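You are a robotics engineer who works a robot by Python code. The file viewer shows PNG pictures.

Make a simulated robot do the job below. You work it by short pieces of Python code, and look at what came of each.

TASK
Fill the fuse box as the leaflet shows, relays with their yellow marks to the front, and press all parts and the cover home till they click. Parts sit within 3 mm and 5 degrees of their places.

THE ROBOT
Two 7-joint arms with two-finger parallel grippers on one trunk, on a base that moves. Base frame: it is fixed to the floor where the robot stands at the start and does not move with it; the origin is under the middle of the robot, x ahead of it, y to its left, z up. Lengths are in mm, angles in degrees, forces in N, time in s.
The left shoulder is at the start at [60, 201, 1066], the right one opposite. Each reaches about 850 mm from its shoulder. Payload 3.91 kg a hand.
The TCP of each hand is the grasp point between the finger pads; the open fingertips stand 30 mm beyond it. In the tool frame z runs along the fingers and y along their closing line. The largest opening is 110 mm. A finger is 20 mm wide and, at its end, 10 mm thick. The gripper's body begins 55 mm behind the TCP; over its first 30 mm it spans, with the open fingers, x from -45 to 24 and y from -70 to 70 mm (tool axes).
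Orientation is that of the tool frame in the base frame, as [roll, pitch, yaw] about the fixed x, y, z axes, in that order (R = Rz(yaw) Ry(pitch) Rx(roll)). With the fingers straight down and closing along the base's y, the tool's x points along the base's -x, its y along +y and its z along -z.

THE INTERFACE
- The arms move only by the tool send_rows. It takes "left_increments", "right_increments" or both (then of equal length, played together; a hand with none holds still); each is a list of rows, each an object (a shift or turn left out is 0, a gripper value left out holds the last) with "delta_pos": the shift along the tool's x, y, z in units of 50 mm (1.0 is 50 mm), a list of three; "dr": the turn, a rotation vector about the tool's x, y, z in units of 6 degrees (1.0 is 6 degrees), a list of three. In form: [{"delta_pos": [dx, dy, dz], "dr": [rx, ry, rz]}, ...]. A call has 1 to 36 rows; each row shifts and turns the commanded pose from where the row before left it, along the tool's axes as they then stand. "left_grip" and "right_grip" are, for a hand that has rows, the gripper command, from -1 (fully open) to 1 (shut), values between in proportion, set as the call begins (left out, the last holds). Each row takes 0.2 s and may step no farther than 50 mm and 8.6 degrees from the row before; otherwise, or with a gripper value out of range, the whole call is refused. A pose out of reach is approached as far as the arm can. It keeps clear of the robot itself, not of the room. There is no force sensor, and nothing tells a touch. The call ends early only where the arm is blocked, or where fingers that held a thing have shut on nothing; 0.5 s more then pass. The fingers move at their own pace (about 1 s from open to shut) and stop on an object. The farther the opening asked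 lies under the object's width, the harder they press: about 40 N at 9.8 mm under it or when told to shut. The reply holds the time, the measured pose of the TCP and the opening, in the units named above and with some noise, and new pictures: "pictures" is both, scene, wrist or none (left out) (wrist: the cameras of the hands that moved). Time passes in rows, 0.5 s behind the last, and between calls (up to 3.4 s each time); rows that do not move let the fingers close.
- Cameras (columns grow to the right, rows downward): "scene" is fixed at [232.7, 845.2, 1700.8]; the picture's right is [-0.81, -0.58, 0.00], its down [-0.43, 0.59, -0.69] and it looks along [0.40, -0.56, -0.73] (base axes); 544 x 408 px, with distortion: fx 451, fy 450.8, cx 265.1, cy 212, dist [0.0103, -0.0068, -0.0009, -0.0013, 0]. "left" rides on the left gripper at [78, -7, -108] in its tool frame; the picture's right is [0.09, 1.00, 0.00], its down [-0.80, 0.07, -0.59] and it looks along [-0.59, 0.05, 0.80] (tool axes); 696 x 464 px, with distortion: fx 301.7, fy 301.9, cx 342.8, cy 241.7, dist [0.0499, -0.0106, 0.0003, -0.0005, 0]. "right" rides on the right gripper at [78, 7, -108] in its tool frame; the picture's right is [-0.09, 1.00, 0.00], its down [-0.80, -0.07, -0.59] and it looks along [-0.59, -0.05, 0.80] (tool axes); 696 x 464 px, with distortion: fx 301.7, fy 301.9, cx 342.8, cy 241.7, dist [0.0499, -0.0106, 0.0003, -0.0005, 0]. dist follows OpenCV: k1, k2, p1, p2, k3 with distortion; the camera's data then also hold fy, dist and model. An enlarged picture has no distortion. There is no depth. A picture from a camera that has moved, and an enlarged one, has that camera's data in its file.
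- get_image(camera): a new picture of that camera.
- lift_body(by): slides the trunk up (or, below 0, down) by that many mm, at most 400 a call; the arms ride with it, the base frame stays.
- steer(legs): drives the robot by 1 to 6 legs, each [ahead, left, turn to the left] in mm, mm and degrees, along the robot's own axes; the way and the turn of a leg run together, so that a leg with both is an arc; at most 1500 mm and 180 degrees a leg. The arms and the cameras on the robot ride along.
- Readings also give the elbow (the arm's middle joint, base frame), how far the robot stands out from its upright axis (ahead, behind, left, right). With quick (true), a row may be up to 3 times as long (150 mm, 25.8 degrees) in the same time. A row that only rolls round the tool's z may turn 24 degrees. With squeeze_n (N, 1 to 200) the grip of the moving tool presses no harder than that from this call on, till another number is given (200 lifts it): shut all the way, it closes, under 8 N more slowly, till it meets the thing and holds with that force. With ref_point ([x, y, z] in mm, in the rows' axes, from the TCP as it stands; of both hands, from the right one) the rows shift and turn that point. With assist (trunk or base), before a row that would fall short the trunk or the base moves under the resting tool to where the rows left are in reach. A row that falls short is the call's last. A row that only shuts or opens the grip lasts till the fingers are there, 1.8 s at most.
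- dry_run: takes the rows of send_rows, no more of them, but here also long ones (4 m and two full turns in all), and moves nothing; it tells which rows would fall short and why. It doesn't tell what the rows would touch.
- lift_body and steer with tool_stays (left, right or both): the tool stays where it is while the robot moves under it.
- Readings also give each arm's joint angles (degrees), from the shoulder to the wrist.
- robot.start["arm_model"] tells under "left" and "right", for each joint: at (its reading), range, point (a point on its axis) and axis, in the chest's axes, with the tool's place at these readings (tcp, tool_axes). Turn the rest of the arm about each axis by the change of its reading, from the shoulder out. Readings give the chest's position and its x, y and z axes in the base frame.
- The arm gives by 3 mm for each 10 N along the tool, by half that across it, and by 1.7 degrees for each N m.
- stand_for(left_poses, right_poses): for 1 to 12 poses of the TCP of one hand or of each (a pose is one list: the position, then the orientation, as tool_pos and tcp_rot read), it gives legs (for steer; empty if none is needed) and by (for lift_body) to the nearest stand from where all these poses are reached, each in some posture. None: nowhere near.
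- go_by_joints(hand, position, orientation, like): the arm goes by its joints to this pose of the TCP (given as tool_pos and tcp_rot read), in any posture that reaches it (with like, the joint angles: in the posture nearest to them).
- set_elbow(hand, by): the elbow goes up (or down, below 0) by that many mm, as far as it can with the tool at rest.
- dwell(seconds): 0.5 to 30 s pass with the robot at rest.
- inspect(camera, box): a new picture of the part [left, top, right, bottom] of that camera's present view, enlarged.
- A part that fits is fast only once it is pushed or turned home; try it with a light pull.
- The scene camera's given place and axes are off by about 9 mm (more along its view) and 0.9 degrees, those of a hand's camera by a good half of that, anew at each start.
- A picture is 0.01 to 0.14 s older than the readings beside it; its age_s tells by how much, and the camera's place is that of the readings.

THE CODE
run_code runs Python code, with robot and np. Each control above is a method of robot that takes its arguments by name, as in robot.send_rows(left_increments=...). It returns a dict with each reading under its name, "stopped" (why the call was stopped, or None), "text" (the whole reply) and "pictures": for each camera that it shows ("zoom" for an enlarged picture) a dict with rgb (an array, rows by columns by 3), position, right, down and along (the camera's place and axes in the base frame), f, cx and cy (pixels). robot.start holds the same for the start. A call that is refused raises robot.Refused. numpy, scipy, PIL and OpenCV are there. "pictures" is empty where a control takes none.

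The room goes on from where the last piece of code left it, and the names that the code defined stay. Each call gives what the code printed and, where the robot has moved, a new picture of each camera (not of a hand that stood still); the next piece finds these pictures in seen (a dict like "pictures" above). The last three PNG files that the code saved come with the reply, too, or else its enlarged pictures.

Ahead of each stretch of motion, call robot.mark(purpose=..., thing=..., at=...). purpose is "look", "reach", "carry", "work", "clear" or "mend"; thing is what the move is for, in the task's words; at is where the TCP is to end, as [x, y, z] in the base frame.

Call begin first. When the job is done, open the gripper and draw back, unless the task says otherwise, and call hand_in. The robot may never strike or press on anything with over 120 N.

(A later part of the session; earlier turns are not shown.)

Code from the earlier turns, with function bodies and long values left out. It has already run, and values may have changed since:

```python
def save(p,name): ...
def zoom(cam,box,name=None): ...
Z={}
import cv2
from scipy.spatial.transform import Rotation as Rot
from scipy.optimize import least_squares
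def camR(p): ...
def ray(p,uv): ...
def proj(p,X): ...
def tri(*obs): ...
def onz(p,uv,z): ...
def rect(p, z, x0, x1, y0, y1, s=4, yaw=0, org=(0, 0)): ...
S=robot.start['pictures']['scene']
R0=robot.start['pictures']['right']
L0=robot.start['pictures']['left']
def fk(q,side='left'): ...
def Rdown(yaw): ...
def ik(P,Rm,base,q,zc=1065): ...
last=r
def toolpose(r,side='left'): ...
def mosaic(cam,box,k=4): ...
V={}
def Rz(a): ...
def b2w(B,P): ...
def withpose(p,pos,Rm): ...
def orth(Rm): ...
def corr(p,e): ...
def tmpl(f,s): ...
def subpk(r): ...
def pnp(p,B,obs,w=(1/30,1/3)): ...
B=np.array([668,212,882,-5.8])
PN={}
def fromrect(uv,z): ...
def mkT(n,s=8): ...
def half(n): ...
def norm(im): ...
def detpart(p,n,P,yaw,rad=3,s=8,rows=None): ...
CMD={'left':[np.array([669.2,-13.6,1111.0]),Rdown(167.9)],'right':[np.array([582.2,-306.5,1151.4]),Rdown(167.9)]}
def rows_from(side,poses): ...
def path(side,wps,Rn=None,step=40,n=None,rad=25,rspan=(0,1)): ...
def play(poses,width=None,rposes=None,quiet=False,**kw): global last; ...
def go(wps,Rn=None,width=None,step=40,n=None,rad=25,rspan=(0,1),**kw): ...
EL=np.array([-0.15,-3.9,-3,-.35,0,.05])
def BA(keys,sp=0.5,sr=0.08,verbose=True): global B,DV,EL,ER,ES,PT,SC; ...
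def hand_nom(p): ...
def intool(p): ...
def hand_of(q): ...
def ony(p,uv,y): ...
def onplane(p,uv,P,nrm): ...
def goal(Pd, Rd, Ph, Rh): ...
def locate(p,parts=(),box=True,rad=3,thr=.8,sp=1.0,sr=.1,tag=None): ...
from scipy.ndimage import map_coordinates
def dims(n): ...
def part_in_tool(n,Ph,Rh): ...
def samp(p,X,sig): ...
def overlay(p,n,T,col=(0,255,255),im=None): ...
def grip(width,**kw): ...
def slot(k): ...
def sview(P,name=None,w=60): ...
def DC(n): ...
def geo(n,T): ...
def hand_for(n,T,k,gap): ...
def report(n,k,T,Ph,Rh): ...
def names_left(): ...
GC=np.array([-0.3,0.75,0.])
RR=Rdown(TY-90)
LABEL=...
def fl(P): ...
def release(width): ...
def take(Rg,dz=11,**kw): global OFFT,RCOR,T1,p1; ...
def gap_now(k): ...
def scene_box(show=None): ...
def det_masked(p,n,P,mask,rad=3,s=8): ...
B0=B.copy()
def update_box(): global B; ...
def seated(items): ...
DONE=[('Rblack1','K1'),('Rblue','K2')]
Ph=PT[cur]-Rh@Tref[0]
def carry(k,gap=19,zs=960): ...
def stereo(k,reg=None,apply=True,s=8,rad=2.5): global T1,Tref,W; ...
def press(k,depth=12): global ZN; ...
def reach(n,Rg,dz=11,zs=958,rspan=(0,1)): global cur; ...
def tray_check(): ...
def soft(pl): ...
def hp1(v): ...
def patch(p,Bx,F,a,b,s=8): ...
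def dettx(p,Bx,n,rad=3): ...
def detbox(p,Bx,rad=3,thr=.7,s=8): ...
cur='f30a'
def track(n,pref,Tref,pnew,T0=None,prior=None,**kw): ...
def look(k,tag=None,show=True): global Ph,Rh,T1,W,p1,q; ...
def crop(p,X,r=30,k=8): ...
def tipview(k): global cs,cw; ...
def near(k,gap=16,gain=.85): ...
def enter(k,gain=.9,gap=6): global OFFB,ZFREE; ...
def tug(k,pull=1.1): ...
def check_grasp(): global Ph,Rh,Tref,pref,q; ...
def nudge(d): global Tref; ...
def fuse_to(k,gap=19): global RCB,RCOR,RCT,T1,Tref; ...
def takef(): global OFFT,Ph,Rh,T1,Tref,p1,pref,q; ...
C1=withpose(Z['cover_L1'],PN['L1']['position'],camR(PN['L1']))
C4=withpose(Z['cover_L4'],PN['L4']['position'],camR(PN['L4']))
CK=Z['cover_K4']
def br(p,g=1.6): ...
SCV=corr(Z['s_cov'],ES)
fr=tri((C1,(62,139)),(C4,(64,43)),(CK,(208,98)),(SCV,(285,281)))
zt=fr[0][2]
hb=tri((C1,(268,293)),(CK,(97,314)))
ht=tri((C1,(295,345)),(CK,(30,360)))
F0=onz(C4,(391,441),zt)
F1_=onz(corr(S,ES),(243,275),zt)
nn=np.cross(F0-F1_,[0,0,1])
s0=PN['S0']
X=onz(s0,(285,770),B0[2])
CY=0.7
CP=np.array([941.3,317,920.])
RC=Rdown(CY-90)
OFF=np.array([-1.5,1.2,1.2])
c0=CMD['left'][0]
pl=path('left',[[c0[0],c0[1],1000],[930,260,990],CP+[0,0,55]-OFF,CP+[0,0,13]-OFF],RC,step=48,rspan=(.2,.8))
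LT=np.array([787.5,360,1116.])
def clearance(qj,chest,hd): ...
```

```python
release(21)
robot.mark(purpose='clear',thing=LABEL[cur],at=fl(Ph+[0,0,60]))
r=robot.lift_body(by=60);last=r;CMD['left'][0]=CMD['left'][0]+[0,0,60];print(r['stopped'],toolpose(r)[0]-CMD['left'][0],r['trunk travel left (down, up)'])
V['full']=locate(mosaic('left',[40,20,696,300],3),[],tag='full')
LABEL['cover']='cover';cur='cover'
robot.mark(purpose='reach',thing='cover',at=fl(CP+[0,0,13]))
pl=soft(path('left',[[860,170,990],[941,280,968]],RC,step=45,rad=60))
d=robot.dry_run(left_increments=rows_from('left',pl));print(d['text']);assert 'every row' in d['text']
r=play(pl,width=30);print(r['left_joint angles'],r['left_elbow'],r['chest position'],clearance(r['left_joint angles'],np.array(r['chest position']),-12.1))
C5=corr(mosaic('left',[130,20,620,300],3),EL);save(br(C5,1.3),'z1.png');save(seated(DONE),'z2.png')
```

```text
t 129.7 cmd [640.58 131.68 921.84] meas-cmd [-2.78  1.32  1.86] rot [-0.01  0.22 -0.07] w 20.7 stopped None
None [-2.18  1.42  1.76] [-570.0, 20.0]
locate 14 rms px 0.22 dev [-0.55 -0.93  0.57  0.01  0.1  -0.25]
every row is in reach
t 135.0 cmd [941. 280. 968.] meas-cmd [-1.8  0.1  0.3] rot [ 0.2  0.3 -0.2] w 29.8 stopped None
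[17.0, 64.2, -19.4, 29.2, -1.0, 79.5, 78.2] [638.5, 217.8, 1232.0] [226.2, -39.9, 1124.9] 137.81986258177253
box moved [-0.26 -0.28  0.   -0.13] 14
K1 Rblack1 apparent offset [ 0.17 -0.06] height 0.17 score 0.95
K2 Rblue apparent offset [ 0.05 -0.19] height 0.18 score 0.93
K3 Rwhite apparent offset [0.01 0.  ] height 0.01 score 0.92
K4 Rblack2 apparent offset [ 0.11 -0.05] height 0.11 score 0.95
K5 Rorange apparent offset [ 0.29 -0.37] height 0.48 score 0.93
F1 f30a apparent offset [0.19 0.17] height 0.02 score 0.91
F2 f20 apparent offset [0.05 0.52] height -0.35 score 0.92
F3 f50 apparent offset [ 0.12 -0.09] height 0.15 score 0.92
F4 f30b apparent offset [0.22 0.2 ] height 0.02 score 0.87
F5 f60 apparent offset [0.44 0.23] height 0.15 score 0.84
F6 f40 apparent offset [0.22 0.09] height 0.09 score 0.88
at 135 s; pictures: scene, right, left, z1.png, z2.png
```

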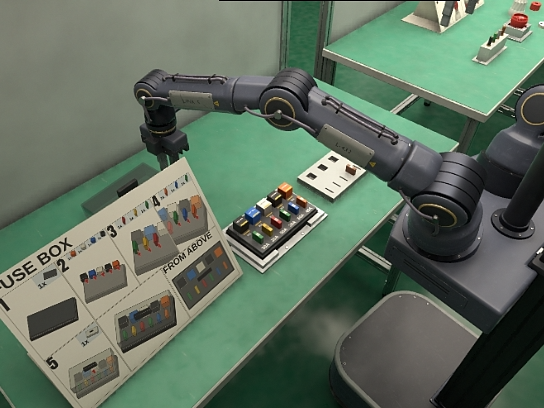

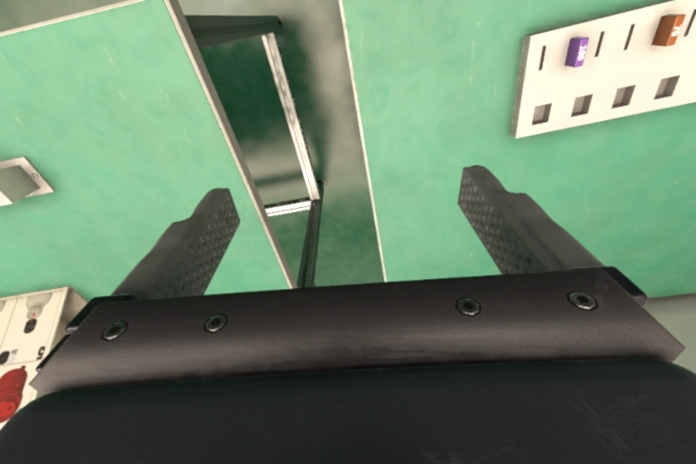

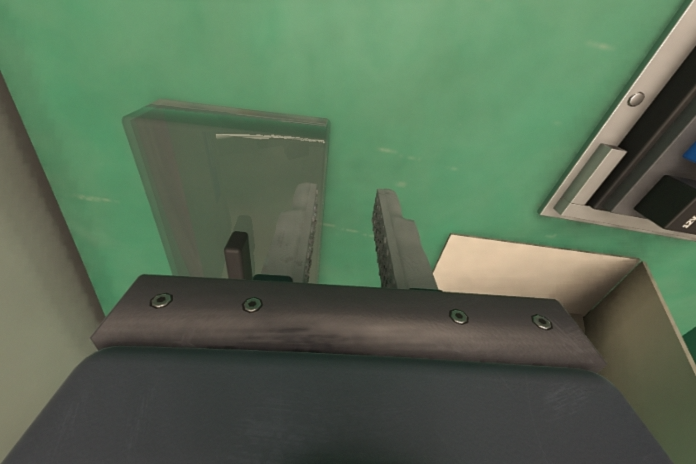

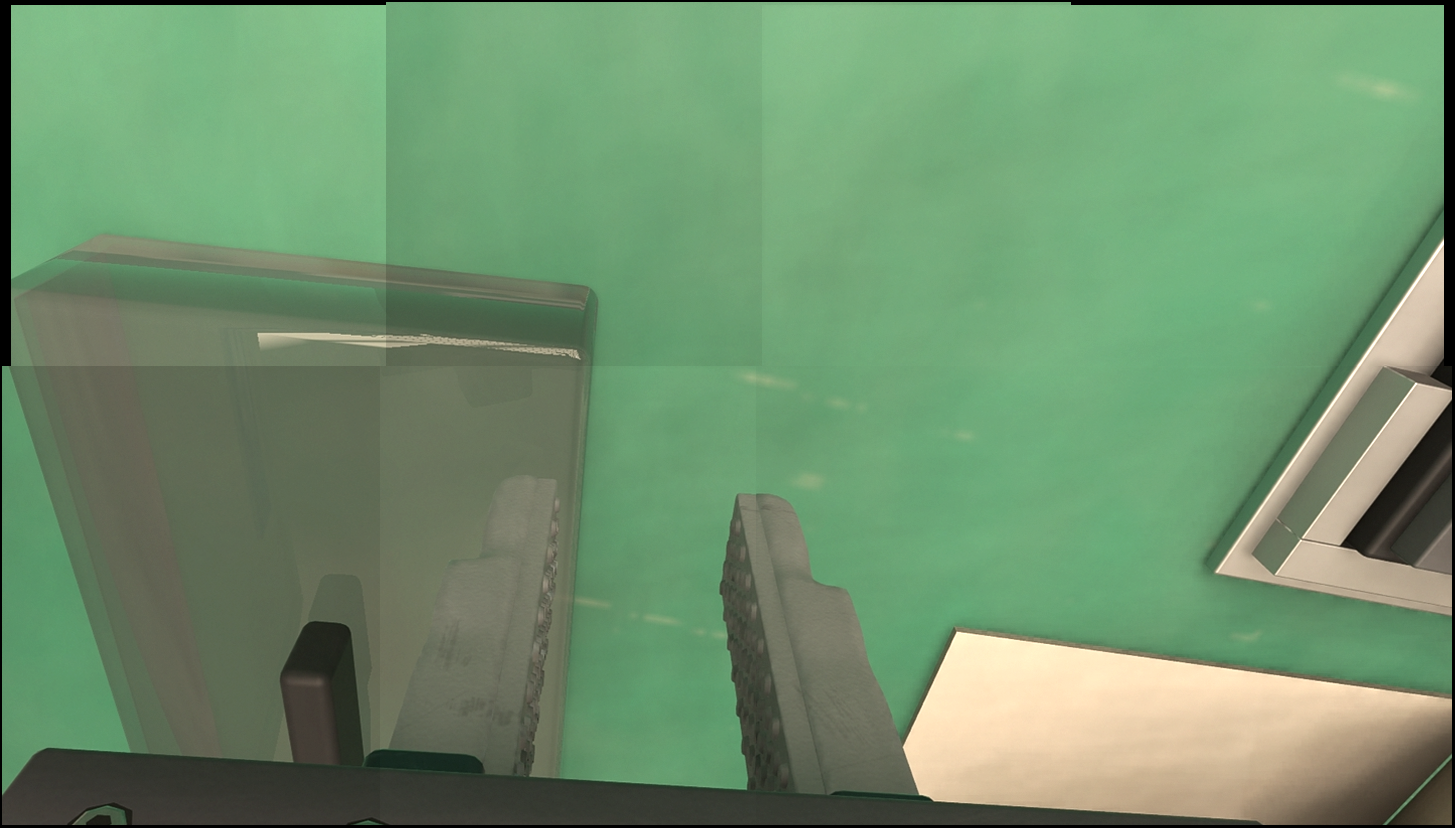

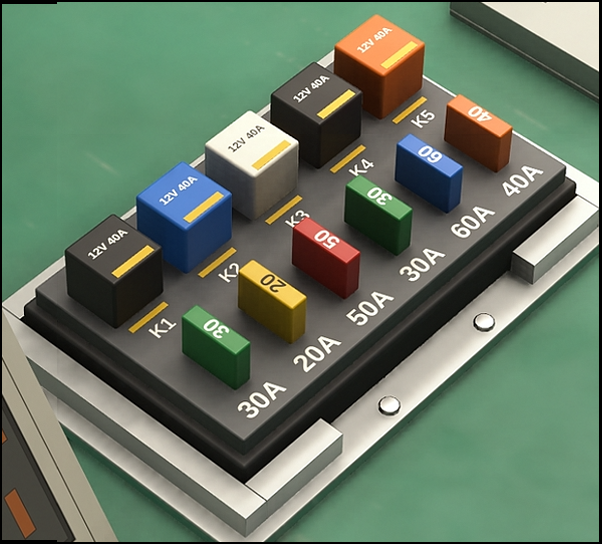

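```python
C5=corr(mosaic('left',[100,80,350,290],3),EL);save(br(C5,1.6),'z1.png')
SC2=corr(mosaic('scene',[70,130,200,228],6),ES);save(br(SC2,1.5),'z2.png')
zoom('scene',[100,40,400,265],'z3.png');print(last['text'])
```

```text
clock: 135.0
left_tool_pos: [939.2, 280.1, 968.3]
left_tcp_rot: [179.7, 0.2, -89.5]
left_width: 29.8
left_joint angles: [17.0, 64.2, -19.4, 29.2, -1.0, 79.5, 78.2]
left_elbow: [638.5, 217.8, 1232.0]
right_tool_pos: [544.3, -442.7, 1213.4]
right_tcp_rot: [179.9, -0.1, 167.9]
right_width: 110.0
right_joint angles: [6.4, 3.9, 3.6, 89.4, -20.3, 86.0, -1.4]
right_elbow: [239.0, -370.9, 1442.8]
left joints allow a turn about the tool's z of: [260.0, -100.0]
trunk travel left (down, up): [-570.0, 20.0]
robot x, y, heading: [224.1, -40.2, -12.1]
stands out: [693.0, 287.0, 511.0, 397.0]
chest position: [226.2, -39.9, 1124.9]
chest axes: [[0.9781, -0.2081, -0.0021], [0.2081, 0.9781, -0.0002], [0.0022, -0.0002, 1.0]]
at 135 s; pictures: z1.png, z2.png, z3.png
```

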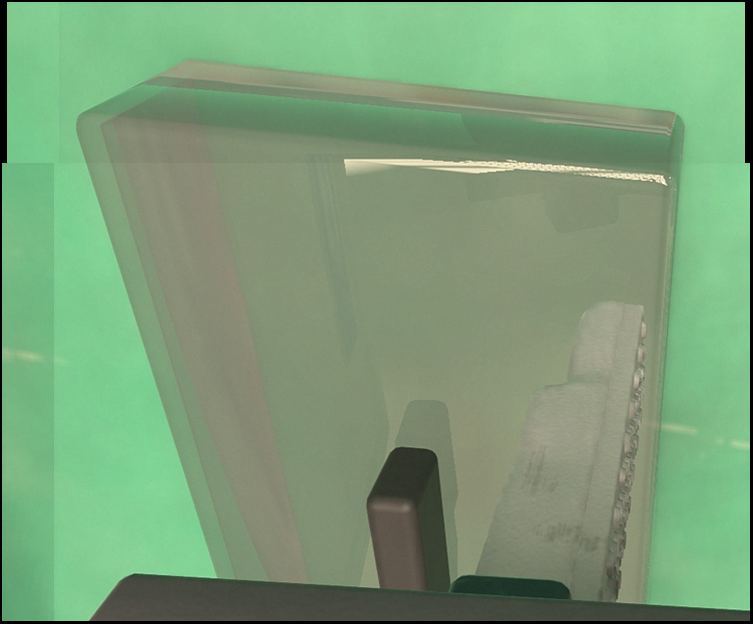

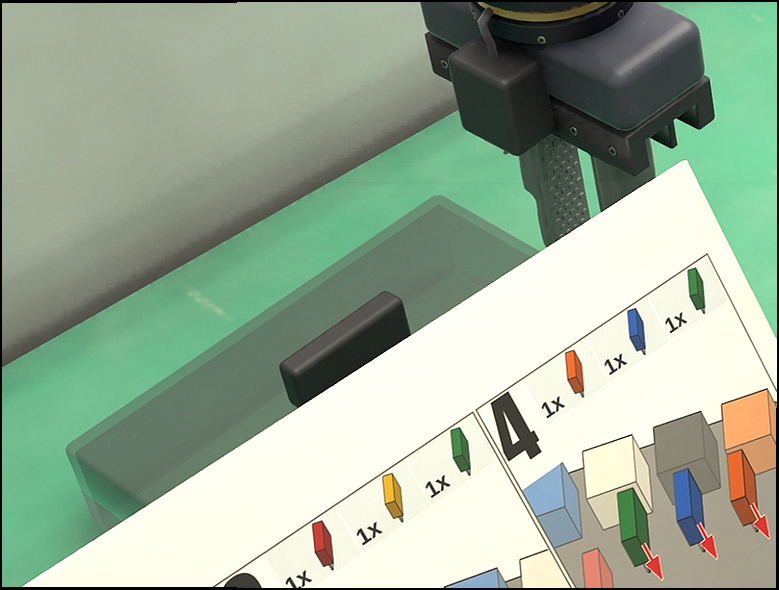

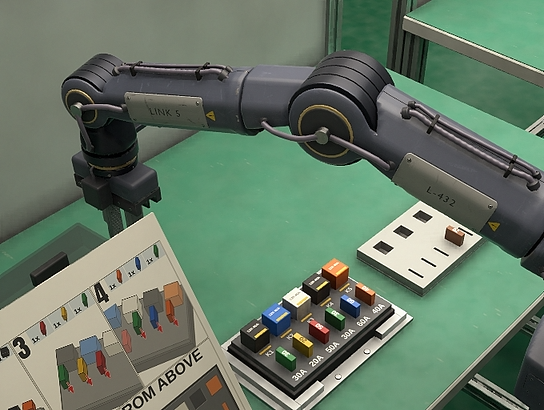

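```python
print('top back right',tri((C5,(76,120)),(SC2,(439,195))))
print('top back left',onz(SC2,(65,449),897),'right',onz(SC2,(439,195),897))
print('low',onz(C5,(183,59),850),onz(C5,(684,112),850),'top front',onz(C5,(679,190),897),onz(C5,(645,595),897))
print('handle top back right',tri((C5,(368,500)),(SC2,(386,291))),'left',onz(SC2,(279,366),919),onz(SC2,(386,291),919),'low',onz(C5,(395,447),898),onz(C5,(438,450),898))
print('wall',onz(SC2,(3,368),850),onz(SC2,(450,112),850))
SB=corr(mosaic('scene',[320,150,544,408],3),ES);save(br(SB,1.5),'z1.png')
LW=corr(mosaic('left',[500,0,696,300],2),EL)
```

```text
top back right (array([1068.12,  262.97,  895.72]), array([1.02, 1.02]))
top back left [1067.94  468.36  897.  ] right [1065.4   264.04  897.  ]
low [1069.2   262.18  850.  ] [949.72 263.74 850.  ] top front [949.21 266.48 897.  ] [951.67 383.65 897.  ]
handle top back right (array([1015.27,  336.74,  918.59]), array([0.71, 0.71])) left [1014.36  395.12  919.  ] [1013.92  337.06  919.  ] low [1015.54  336.81  898.  ] [1004.99  336.81  898.  ]
wall [1180.28  430.78  850.  ] [1156.67  182.85  850.  ]
at 135 s; pictures: z1.png
```

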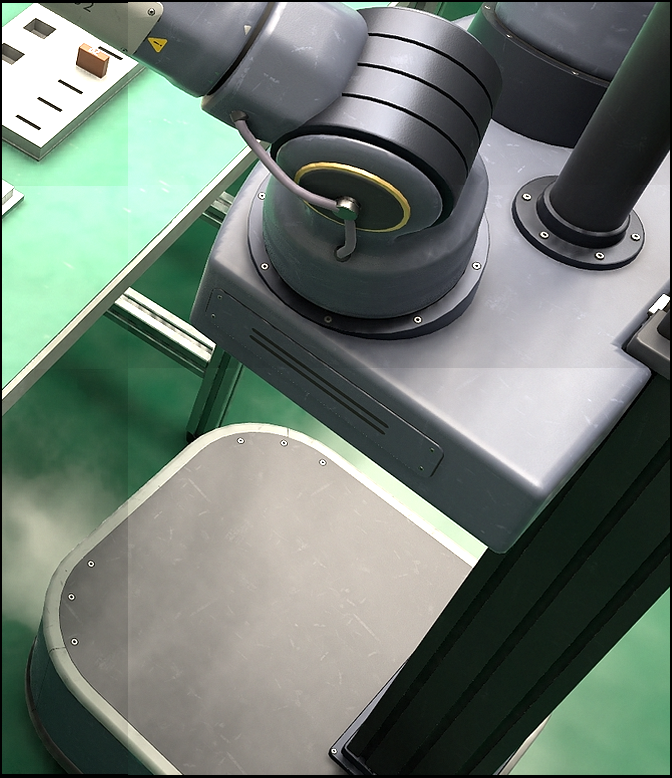

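```python
def inbase(p,x,y,h,dz=0): return withpose(p,Rz(h).T@(p['position']-[x,y,dz]),Rz(h).T@camR(p))
A=inbase(corr(Z['s_base'],ES),-2.2,-1.7,0.1);Bn=inbase(SB,224.1,-40.2,-12.1,60);Bb=inbase(SB,224.1,-40.2,-12.1,0)
cc=tri((A,(441,331)),(Bn,(190,319)));print('chest low front left (trunk as at start)',cc)
print('low back left',ony(Bn,(500,553),cc[0][1]),'top back left',ony(Bn,(537,497),cc[0][1]),'top front',ony(Bn,(212,255),cc[0][1]))
for a,b in [((377,300),(240,440)),((399,296),(284,442)),((424,303),(323,462)),((320,395),(91,564))]: print('base screw',tri((A,a),(Bb,b)))
zb=tri((A,(399,296)),(Bb,(284,442)))[0][2]
print([onz(Bb,uv,zb)[:2] for uv in [(205,432),(265,423),(330,443),(480,545),(45,600),(75,545),(70,700)]])
print('leg',tri((corr(R0,ER),(287,66)),(corr(L0,EL),(187,35)),(corr(Z['s_base'],ES),(293,236))))
print('edge',[onz(SB,uv,850) for uv in [(245,147),(3,392)]],[onz(corr(L0,EL),uv,850) for uv in [(5,70),(350,146),(690,198)]])
Ls=[(k,V[k]) for k in V if k.startswith('G_R') or k in('L2','L3')]
save(br(Z['s_base'],2),'z1.png');save(br(PN['G_Rwhite'],2),'z2.png')
```

```text
chest low front left (trunk as at start) (array([133.71, 223.34, 816.04]), array([0.87, 0.87]))
low back left [-127.05  223.34  814.99] top back left [-125.17  223.34  883.77] top front [132.23 223.34 893.12]
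base screw (array([ 197.01, -156.01,  254.68]), array([0.53, 0.53]))
base screw (array([ 160.78, -201.29,  245.76]), array([0.9, 0.9]))
base screw (array([ 110.68, -212.93,  249.45]), array([0.82, 0.82]))
base screw (array([211.3 , 106.82, 242.21]), array([0.09, 0.09]))
[array([ 235.86, -139.24]), array([ 193.79, -207.87]), array([ 121.67, -244.95]), array([ -78.72, -258.24]), array([215.39, 182.97]), array([239.16, 104.3 ]), array([118.43, 249.28])]
leg (array([ 456.07, -394.24,  -16.22]), array([3.8 , 6.3 , 7.63]))
edge [array([453.79, -79.9 , 850.  ]), array([488.68, 275.79, 850.  ])] [array([ 433.08, -238.55,  850.  ]), array([479.33, 131.1 , 850.  ]), array([517.43, 596.79, 850.  ])]
at 135 s; pictures: z1.png, z2.png
```

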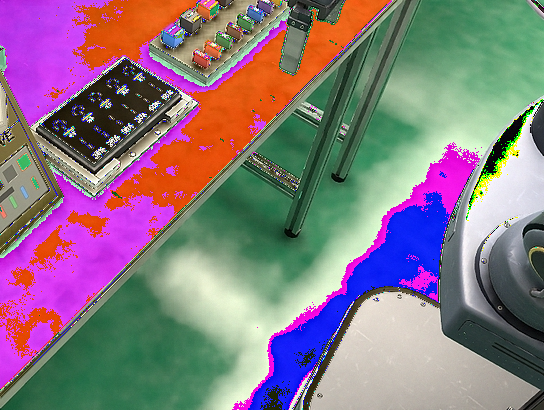

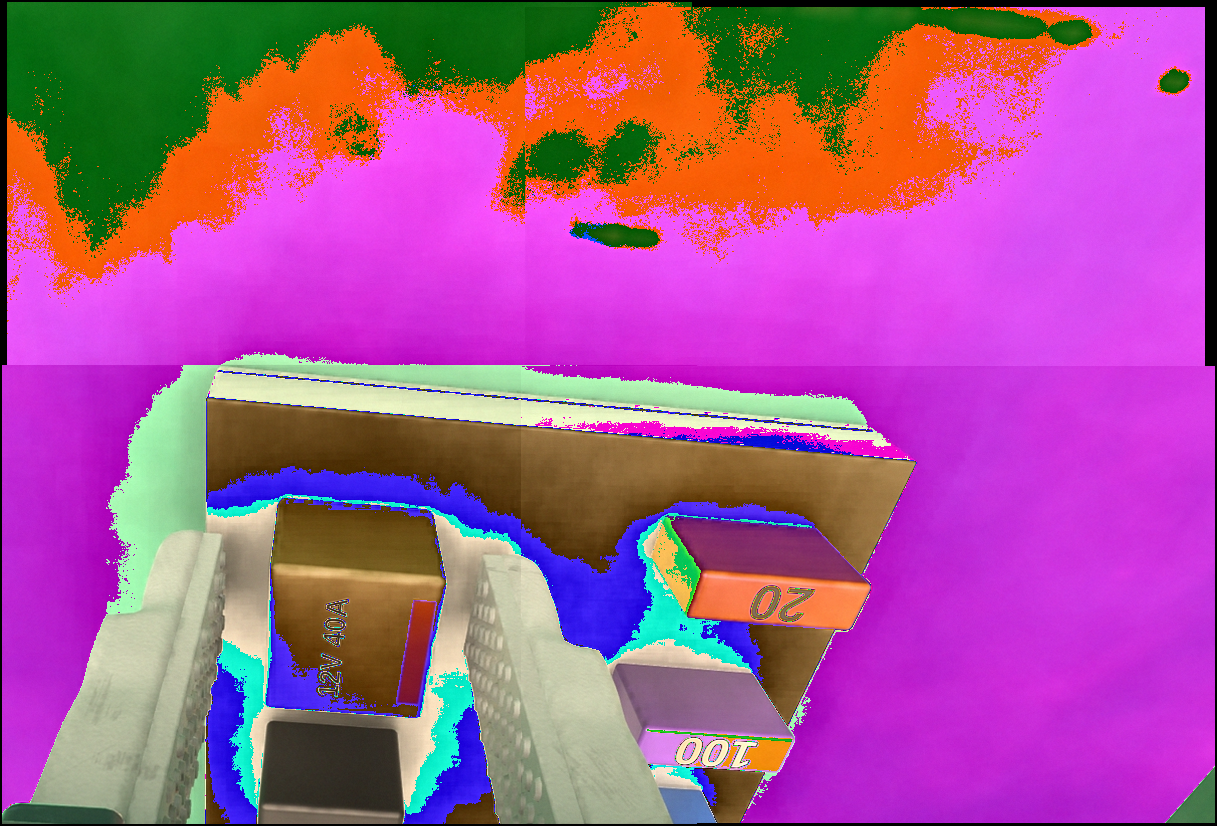

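```python
def br(p,g=1.6): return np.clip(np.asarray(p['rgb']).astype(float)*g,0,255).astype(np.uint8)
for k,uvs in (('L2',[(587,303),(597,245),(625,190),(660,140)]),('L3',[(621,343),(640,290),(696,205)]),('G_Rwhite',[(563,348),(590,305),(640,250),(696,200)])):
    p=inbase(withpose(L0,PN[k]['position'],camR(PN[k])),224.1,-40.2,-12.1);print(k,[onz(p,uv,816)[:2].round() for uv in uvs])
print('top outline',[onz(A,uv,z)[:2].round() for uv,z in [((443,240),893),((470,170),925),((510,110),935)]])
RC=Rdown(-90)
for base in ((325,-45,-12.1),(330,-40,-12.1)):
    for P,Rg in (([1011,365,932],RC),([1011,365,975],RC),([672,210,960],RR)):
        qj,err,el=ik(P,Rg,base,np.array(last['left_joint angles']),1143);print(base,qj,round(err,2),el,round(clearance(qj,np.r_[base[:2],1143],base[2])))
save(np.zeros((8,8,3)),'z1.png')
```

```text
L2 [array([114., 237.]), array([162., 157.]), array([181.,  97.]), array([187.,  52.])]
L3 [array([109., 243.]), array([150., 168.]), array([179.,  82.])]
G_Rwhite [array([177., 116.]), array([195.,  47.]), array([201., -23.]), array([198., -72.])]
top outline [array([183., 150.]), array([191.,  44.]), array([178., -94.])]
(325, -45, -12.1) [ 26.89  66.37 -19.51  29.63   1.14  74.    68.71] 0.0 [ 731.58  256.08 1222.94] 109
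(325, -45, -12.1) [ 25.69  62.96 -19.79  28.9    0.85  78.3   68.79] 0.0 [ 726.21  254.46 1243.24] 130
(325, -45, -12.1) [  4.43  15.98 -22.82 133.38 -28.34  25.68  95.17] 0.01 [ 539.38  236.11 1446.17] 177
(330, -40, -12.1) [ 25.9   64.57 -19.78  33.8    1.07  71.82  68.95] 0.0 [ 734.38  258.52 1234.29] 114
(330, -40, -12.1) [ 24.65  61.09 -20.09  33.16   0.75  76.11  69.05] 0.0 [ 728.16  256.71 1254.83] 135
(330, -40, -12.1) [  3.94  15.61 -22.38 134.56 -29.76  25.31  97.41] 0.01 [ 542.27  240.87 1447.03] 177
at 135 s; pictures: z1.png
```

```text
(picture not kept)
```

```python
CP=np.array([1009.7,366,919.]);robot.mark(purpose='reach',thing='cover',at=fl(CP+[0,0,14]))
r=robot.lift_body(by=19,tool_stays='left');print(r['stopped'],r['left_tool_pos'],r['chest position'])
assert r['stopped'] is None and r['chest position'][2]>1138
r=robot.steer(legs=[[102,22,0]],tool_stays='left');last=r;print(r['text'])
C6=corr(mosaic('left',[100,80,350,290],3),EL);save(br(C6,1.6),'z1.png')
SC3=corr(mosaic('scene',[70,130,200,228],6),ES);save(br(SC3,1.5),'z2.png')
```

```text
None [939.0, 280.4, 968.3] [227.5, -40.0, 1143.0]
clock: 139.0
left_tool_pos: [939.7, 278.3, 969.1]
left_tcp_rot: [179.8, 0.2, -89.7]
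left_width: 29.8
left_joint angles: [12.6, 45.0, -20.8, 72.1, -4.3, 55.8, 78.1]
left_elbow: [684.4, 223.1, 1351.9]
right_tool_pos: [650.1, -443.5, 1231.2]
right_tcp_rot: [179.9, -0.1, 167.8]
right_width: 110.0
right_joint angles: [6.8, 4.0, 4.1, 89.2, -20.3, 86.0, -1.4]
right_elbow: [344.2, -370.6, 1459.9]
trunk travel left (down, up): [-588.0, 2.0]
robot x, y, heading: [333.4, -38.1, -12.1]
stands out: [589.0, 287.0, 490.0, 397.0]
chest position: [333.1, -38.8, 1144.5]
chest axes: [[0.9776, -0.2104, -0.0017], [0.2104, 0.9776, -0.0002], [0.0017, -0.0002, 1.0]]
at 139 s; pictures: scene, right, z1.png, z2.png
```

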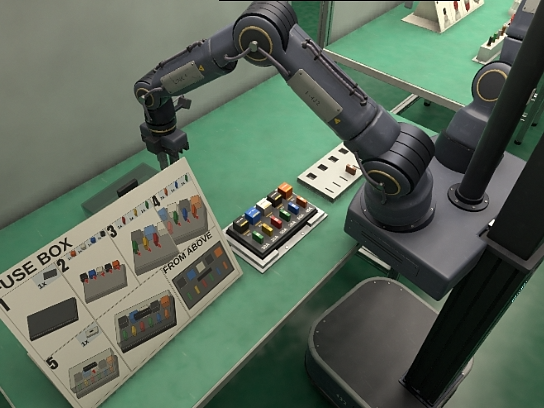

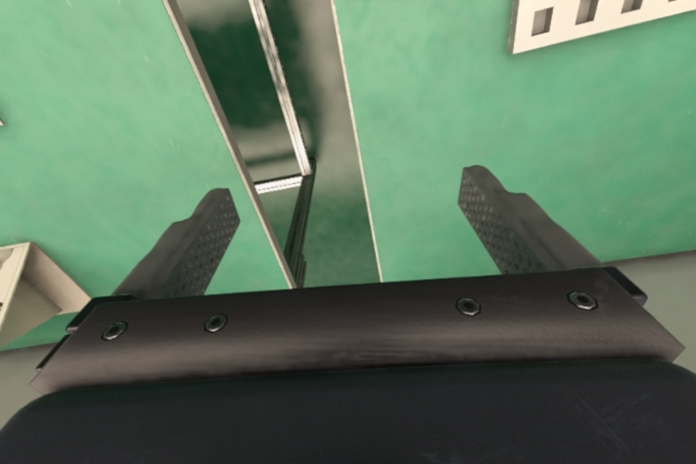

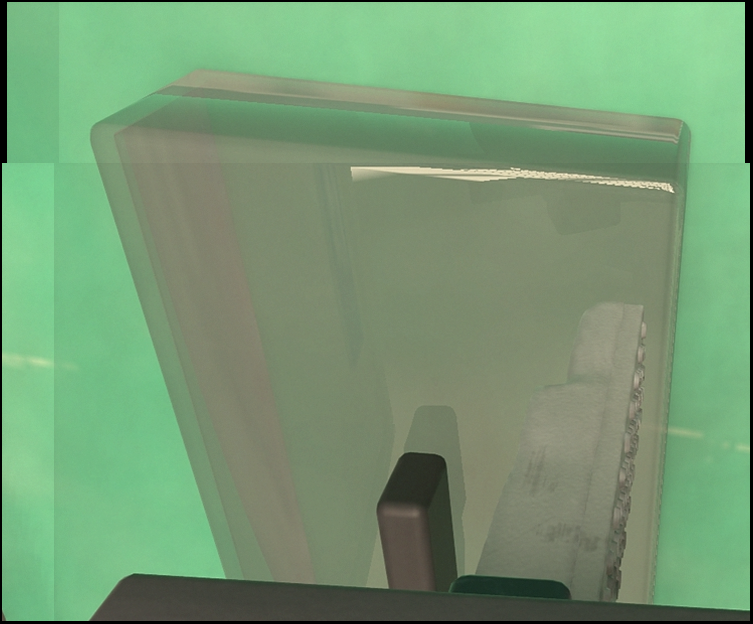

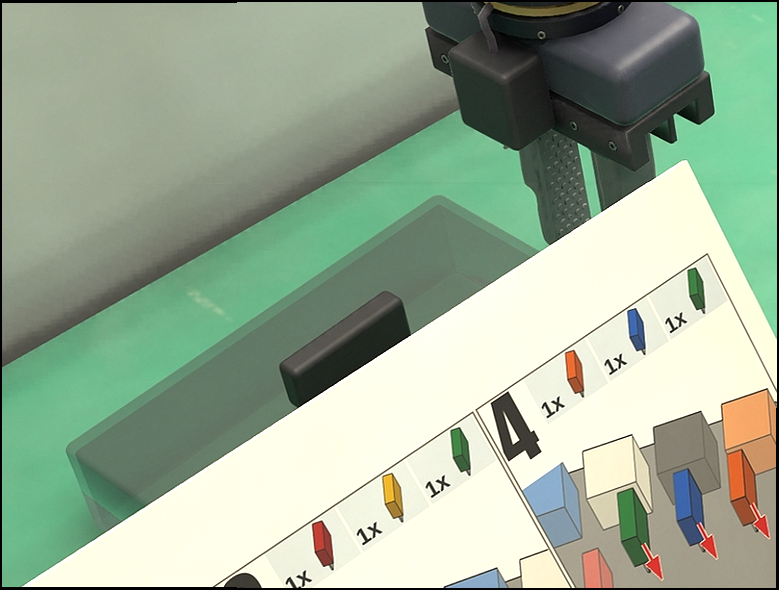

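```python
from scipy.spatial import ConvexHull
_i=np.arange(300)+.5;SPH=np.stack([np.sqrt(1-(1-2*_i/300)**2)*np.cos(np.pi*(1+5**.5)*_i),np.sqrt(1-(1-2*_i/300)**2)*np.sin(np.pi*(1+5**.5)*_i),1-2*_i/300],1)
def rbox(a,b,z0,z1,r): return np.concatenate([SPH*r+[sx*(a-r),sy*(b-r),z] for sx in(-1,1) for sy in(-1,1) for z in(z0+r,z1-r)])
def hull(p,X):
    uv=proj(p,X);h=ConvexHull(uv);return uv[h.vertices],h.equations
def sdist(eq,U): return (U@eq[:,:2].T+eq[:,2]).max(1)
def edgepts(p,X,rad=8,step=5,ok=None,thr=2.0,chroma=False):
    poly,eq=hull(p,X);im=cv2.GaussianBlur(np.asarray(p['rgb']).astype(np.float32),(0,0),1);out=[]
    for a,b in zip(poly,np.roll(poly,-1,0)):
        L=np.linalg.norm(b-a)
        if L<12: continue
        t=(b-a)/L;n=np.array([t[1],-t[0]])
        for s in np.arange(4,L-3,step):
            c=a+t*s
            if not(rad+6<c[0]<im.shape[1]-rad-8 and rad+6<c[1]<im.shape[0]-rad-6) or (ok and not ok(c)): continue
            d=np.arange(-rad,rad+.01,.25);P=c+d[:,None,None]*n+np.arange(-2,3)[None,:,None]*t
            v=np.stack([map_coordinates(im[...,k],[P[...,1],P[...,0]],order=1).mean(1) for k in range(3)],1);g=np.linalg.norm(v[4:]-v[:-4],axis=1);j=g.argmax()
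            if g[j]>thr and 0<j<len(g)-1: out.append(c+n*d[j+2])
    return np.array(out).reshape(-1,2)
def draw(p,Xs,pts=(),g=1.5):
    im=br(p,g).copy()
    for X in Xs: cv2.polylines(im,[(hull(p,X)[0]*16).astype(np.int32)],True,(0,0,255),1,cv2.LINE_AA,4)
    for U in pts:
        for u in U: cv2.circle(im,(int(round(u[0])),int(round(u[1]))),1,(255,0,0),-1)
    return im
def ok_wrist(p):
    def f(c):
        x=(c[0]-p['cx'])/p['f'];y=(c[1]-p['cy'])/p['f'];return y<0.135+0.056*x
    return f
ok_s=lambda c:c[1]<587-(c[0]-22)*.647-10
def shapes(D): return [rbox(D[0],D[1],0,D[2],D[3]),rbox(D[4],D[5],D[2],D[6],D[7])]
CD=np.array([59.5,103,47.5,2,6,30,69.5,2]);CB=np.array([1009.4,365.6,850,-.3])
views=[(C5,ok_wrist(C5)),(C6,ok_wrist(C6)),(SC3,ok_s)];dv=np.zeros((3,3))
def shift(p,d): return withpose(p,p['position']+d,camR(p))
for rad in (12,6,4):
    E=[[edgepts(shift(p,d),b2w(CB,X),rad if p['cam']=='left' else min(rad,6),ok=ok) for X in shapes(CD)] for (p,ok),d in zip(views,dv)]
    def f(x):
        res=[sdist(hull(shift(p,d),b2w(x[8:12],X))[1],U)/.5 for (p,_),Es,d in zip(views,E,x[12:].reshape(3,3)) for X,U in zip(shapes(x[:8]),Es)]
        return np.concatenate(res+[np.repeat(np.r_[x[12:]/np.repeat([.7,.7,.4],3),(x[10]-850)/.7,(x[3]-2)/.5,(x[7]-2)/.5]/4,16)])
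    s=least_squares(f,np.r_[CD,CB,dv.ravel()],loss='cauchy',diff_step=None);CD,CB,dv=s.x[:8],s.x[8:12],s.x[12:].reshape(3,3)
print(CD,CB,dv.ravel(),np.median(abs(s.fun))*.5)
save(np.hstack([draw(shift(views[i][0],dv[i]),[b2w(CB,X) for X in shapes(CD)],E[i])[:585] for i in (1,2)]),'z1.png')
Ph,Rh=hand_of(shift(C6,dv[1]));print(Ph,Rot.from_matrix(Rh).as_euler('xyz',degrees=True))
```

```text
[ 60.42 103.07  49.86   2.61   5.61  29.71  73.02   1.54] [1010.47  365.63  847.32   -0.74] [-0.81 -0.39 -0.09 -0.86  0.31  0.35  0.56  0.02  0.4 ] 0.23300373133323404
[940.08 279.19 968.81] [179.78   0.17 -89.61]
at 139 s; pictures: z1.png
```

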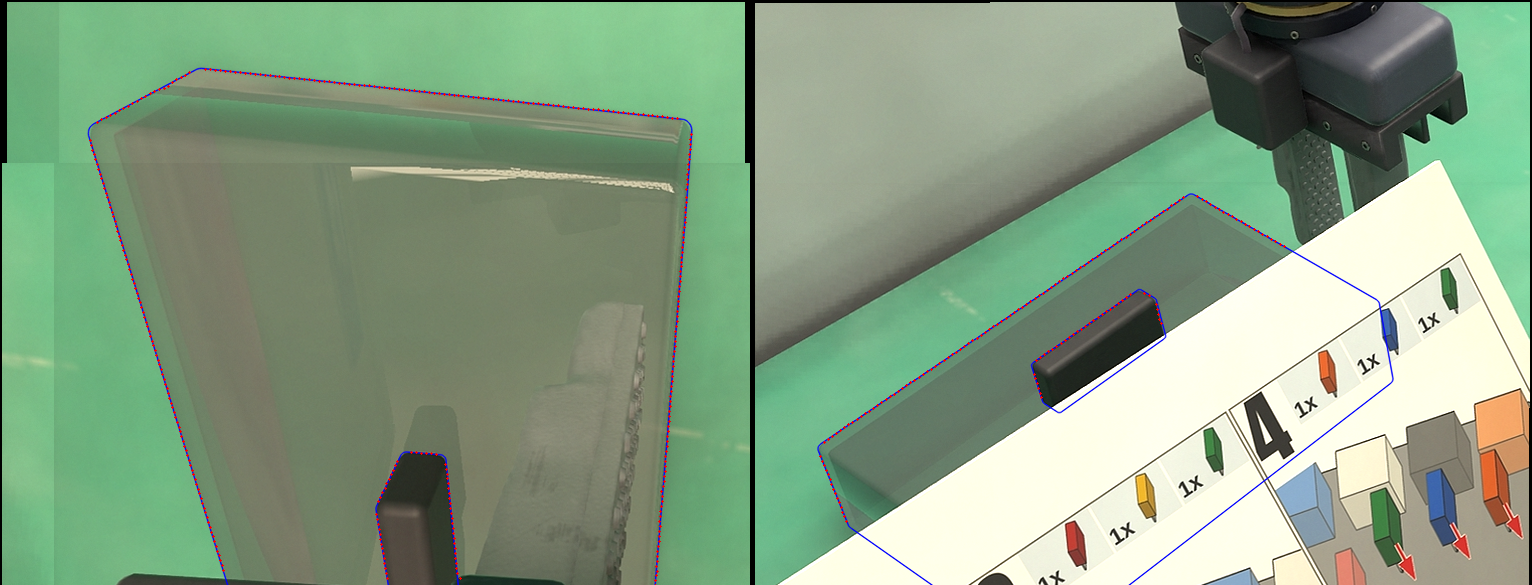

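```python
CMD['left']=[np.array([941.5,278.4,968.6]),Rz(-.2)@CMD['left'][1]]
RC=Rdown(CB[3]-90);Pd=np.array([CB[0],CB[1],931.5])-RC@GC;c,Rc=goal(Pd,RC,Ph,Rh)
pl=soft(path('left',[[c[0],c[1]-4,966],c],Rc,step=35,rad=20))
d=robot.dry_run(left_increments=rows_from('left',pl));print(d['text']);assert 'every row' in d['text']
robot.mark(purpose='reach',thing='cover',at=fl(Pd))
r=play(pl);print(r['left_joint angles'],r['chest position'],clearance(r['left_joint angles'],np.array(r['chest position']),-12.1))
C7=corr(mosaic('left',[130,0,590,290],3),EL);SC4=corr(mosaic('scene',[70,130,200,228],6),ES)
save(draw(C7,[b2w(CB,X) for X in shapes(CD)]),'z1.png');save(draw(SC4,[b2w(CB,X) for X in shapes(CD)]),'z2.png')
```

```text
every row is in reach
t 140.9 cmd [1012.64  364.53  931.29] meas-cmd [-0.54  0.77  0.41] rot [ 0.18  0.22 -0.27] w 29.8 stopped None
[26.3, 63.3, -18.0, 35.9, -0.6, 70.6, 68.5] [333.4, -38.6, 1144.4] 116.08259975579122
at 141 s; pictures: scene, left, z1.png, z2.png
```

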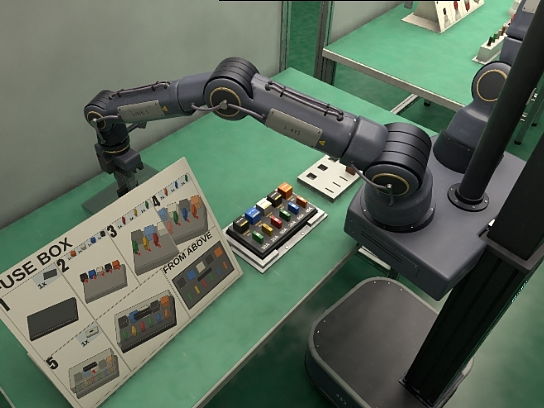

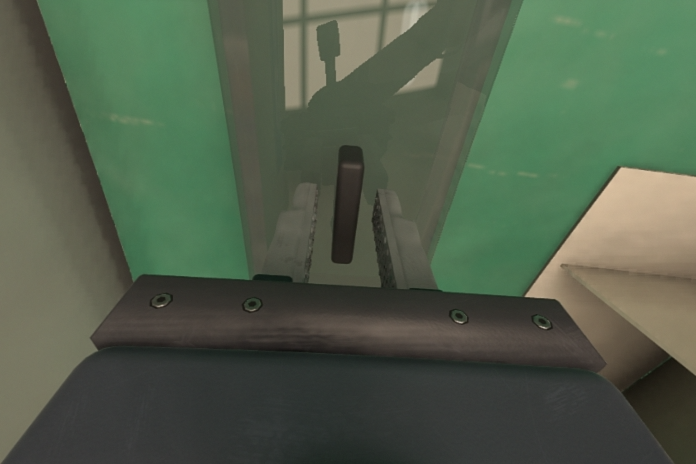

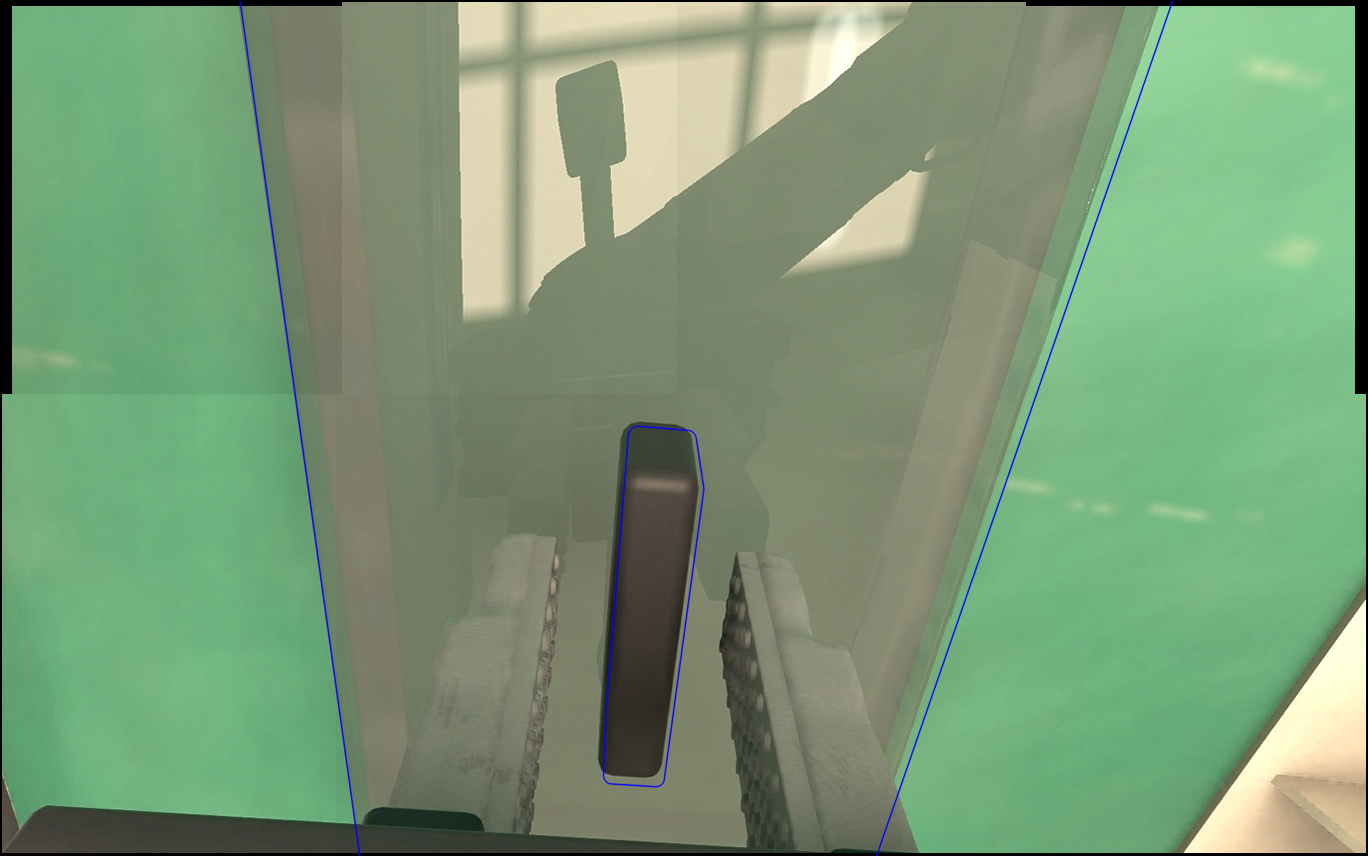

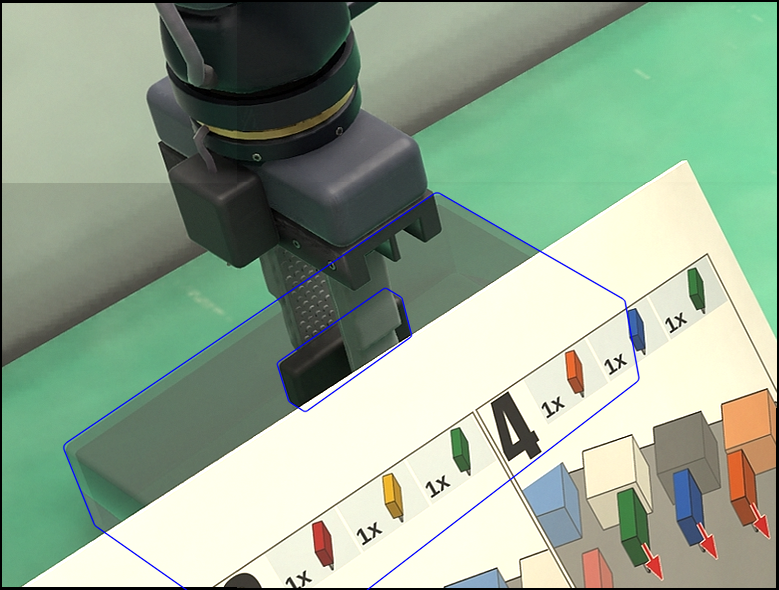

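```python
for p,c_ in ((C1,'left'),(SCV,'scene')): p['cam']=c_
def okC7(c): return ok_wrist(C7)(c) and not(c[1]>760 and c[0]>860)
okC1=lambda c:c[0]>70+(c[1]-140)*.78+12
okSCV=lambda c:c[0]>205+(c[1]-165)*.53+6
views=[(C5,ok_wrist(C5),0,.8),(C6,ok_wrist(C6),0,.8),(SC3,ok_s,0,.5),(C7,okC7,0,.8),(C1,okC1,1,.4),(C4,lambda c:c[0]<320 and (c[1]<505 or c[0]<170),1,.4),(CK,lambda c:c[0]<265-max(0,c[1]-200)*.7,1,.4),(SCV,okSCV,1,.4)]
CBs=np.array([CB,[941.3,317,CB[2],.7]]);dv=np.zeros((len(views),3));sd=np.repeat([v[3] for v in views],3)
for rad in (12,7,4,3):
    E=[[edgepts(shift(p,d),b2w(CBs[w],X),rad if p['cam']=='left' else min(rad,6),ok=ok,step=8) for X in shapes(CD)] for (p,ok,w,_),d in zip(views,dv)]
    def un(x): return x[:8],np.array([x[8:12],[x[12],x[13],x[10],x[14]]]),x[15:].reshape(-1,3)
    def f(x):
        D,Cs,d_=un(x);sh=shapes(D)
        res=[sdist(hull(shift(p,d),b2w(Cs[w],X))[1],U)/.5 for (p,_,w,_),Es,d in zip(views,E,d_) for X,U in zip(sh,Es) if len(U)]
        return np.concatenate(res+[np.repeat(np.r_[x[15:]/sd,(x[10]-849)/2,(x[3]-2.5)/.5,(x[7]-2)/.5]/4,16)])
    s=least_squares(f,np.r_[CD,CBs[0],CBs[1][[0,1,3]],dv.ravel()],loss='cauchy',max_nfev=25);CD,CBs,dv=un(s.x)
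CB=CBs[0];print(CD,CBs,dv,np.median(abs(s.fun))*.5)
Ph,Rh=hand_of(shift(C7,dv[3]));TC=(Rh.T@(CB[:3]-Ph),Rh.T@Rz(CB[3]));print('cover rim centre in tool',TC[0],'handle',TC[0]+TC[1][:,2]*62,Rot.from_matrix(Rh).as_euler('xyz',degrees=True))
ims=[draw(shift(views[i][0],dv[i]),[b2w(CBs[views[i][2]],X) for X in shapes(CD)],E[i]) for i in (3,4,6)]
save(ims[0],'z1.png');save(np.hstack([ims[1][:460],ims[2][:460]]),'z2.png')
```

```text
[ 60.21 103.15  47.     2.21   5.94  29.82  70.69   2.92] [[1011.04  365.07  849.59   -0.74]
 [ 941.67  317.26  849.59    0.97]] [[-0.03 -0.27 -1.01]
 [-0.08  0.48 -0.6 ]
 [ 0.15 -0.08  0.81]
 [-0.28 -0.    0.87]
 [ 0.27  0.14 -0.14]
 [ 0.16  0.13 -0.07]
 [-0.03  0.07 -0.03]
 [-0.42 -0.36 -0.05]] 0.13627964835943557
cover rim centre in tool [-0.11  0.93 81.48] handle [-0.03  0.83 19.48] [-179.91   -0.07  -90.77]
at 141 s; pictures: z1.png, z2.png
```

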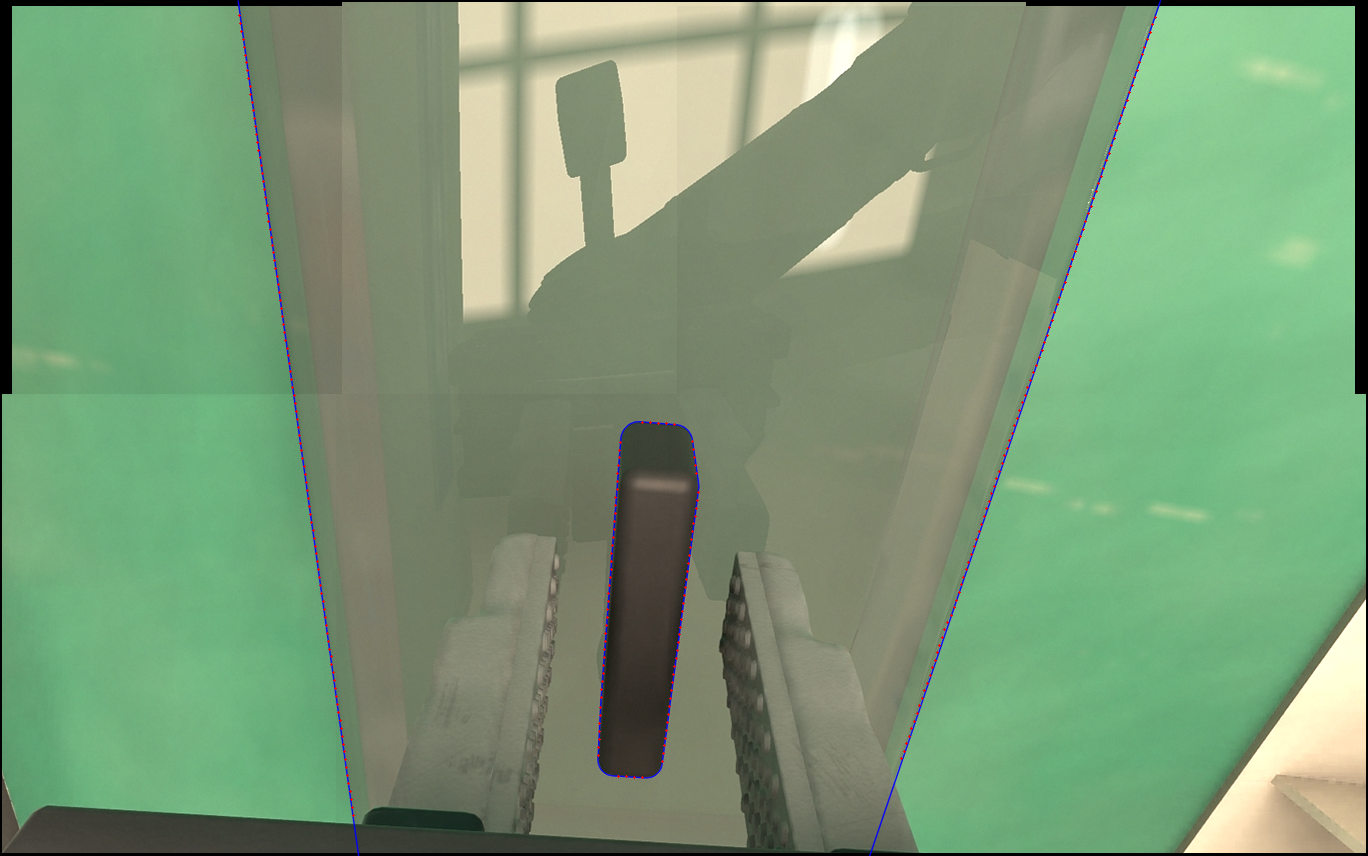

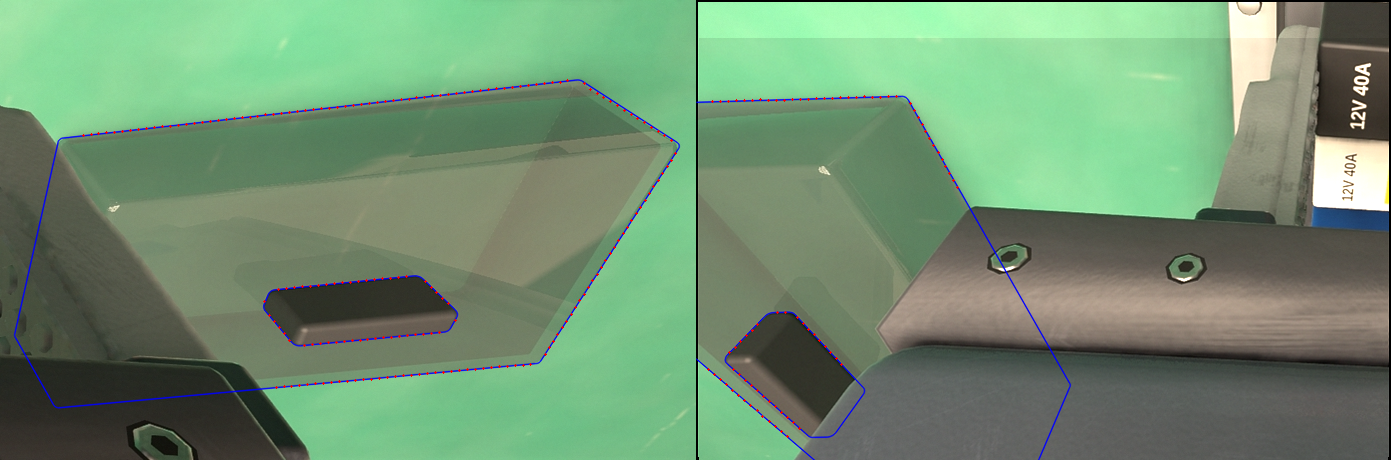

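```python
update_box();BC=B.copy()
OFFC=Ph-CMD['left'][0];RCOR=CMD['left'][1]@Rh.T;print(OFFC)
r=grip(0);assert 8.5<r['left_width']<13
def fit_inhand(T0,rads=(10,5,3),pr=(1.,.5)):
    p=intool(mosaic('left',[190,0,540,290],3));okw=ok_wrist(p)
    ok=lambda c:okw(c) and not((c[1]-p['cy'])/p['f']>.06 and (c[0]-p['cx'])/p['f']>.2)
    sh=shapes(CD);e=np.zeros(6);piv=np.array([0,.75,20.])
    def T(e):
        D=Rot.from_rotvec(np.radians(e[3:])).as_matrix();return piv+D@(T0[0]-piv)+e[:3],D@T0[1]
    okh=lambda c:not(-.2<(c[1]-p['cy'])/p['f']<.062)
    for rad in rads:
        t=T(e);E=[edgepts(p,X@t[1].T+t[0],rad,ok=o,step=st) for X,o,st in zip(sh,(ok,okh),(8,3))]
        def f(e):
            t=T(e);return np.concatenate([sdist(hull(p,X@t[1].T+t[0])[1],U)/.5 for X,U in zip(sh,E)]+[np.repeat(np.r_[e[:3]/pr[0],e[3:]/pr[1]]/4,16)])
        s=least_squares(f,e,loss='cauchy');e=s.x
    t=T(e);print('in hand change',e,'rim centre',t[0],'med px %.2f'%(np.median(abs(s.fun))*.5));return t,p,E
TC,_,_=fit_inhand(TC)
Rd=Rz(B[3])@TC[1].T;Pd=B[:3]+[0,0,10]-Rd@TC[0];c=Pd-np.array([-1.4,1.2,.8]);c0=CMD['left'][0]
pl=soft(path('left',[c0+[0,0,30],[945,205,1005],[c[0]+130,c[1],1016],[c[0],c[1],1016],c],RCOR@Rd,step=34,rad=18,rspan=(.1,.6)))
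d=robot.dry_run(left_increments=rows_from('left',pl));print(len(pl),d['text'],np.array([p for p,_ in pl[-7:]])-c);assert 'every row' in d['text']
robot.mark(purpose='carry',thing='cover',at=fl(Pd-[0,0,18]))
r=play(pl);print(r['left_joint angles'],r['chest position'])
TC,pw,Ew=fit_inhand(TC)
C8=corr(mosaic('left',[190,0,540,290],3),EL);Ph,Rh=hand_of(C8)
SC5=corr(mosaic('scene',[210,155,335,280],6),ES)
save(br(C8,1.4),'z1.png');save(draw(SC5,[(X@TC[1].T+TC[0])@Rh.T+Ph for X in shapes(CD)]),'z2.png');save(br(SC5,1.5),'z3.png')
```

```text
box moved [-0.27 -0.29  0.   -0.13] 14
[-0.79  0.53 -0.22]
t 141.7 cmd [1012.64  364.53  931.29] meas-cmd [-0.54  0.77  0.21] rot [ 0.18  0.32 -0.27] w 11.4 stopped None
in hand change [-0.16 -0.13 -0.    0.09  0.28  0.03] rim centre [ 0.03  0.7  81.47] med px 0.02
19 every row is in reach [[69.2   0.   38.63]
 [35.53  0.   38.63]
 [ 3.5  -0.   32.95]
 [ 0.    0.   11.23]
 [ 0.    0.    3.37]
 [ 0.    0.    0.45]
 [ 0.    0.    0.  ]]
t 145.6 cmd [672.65 208.82 977.37] meas-cmd [-2.85  1.78  1.53] rot [ 0.2   0.22 -0.24] w 11.4 stopped None
[-7.3, 11.9, -33.0, 134.9, -25.6, 28.9, 93.2] [330.6, -40.0, 1143.0]
in hand change [ 0.09  0.02 -0.27 -0.09 -0.22 -0.03] rim centre [-0.11  0.81 81.2 ] med px 0.00
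at 146 s; pictures: scene, left, z1.png, z2.png, z3.png
```

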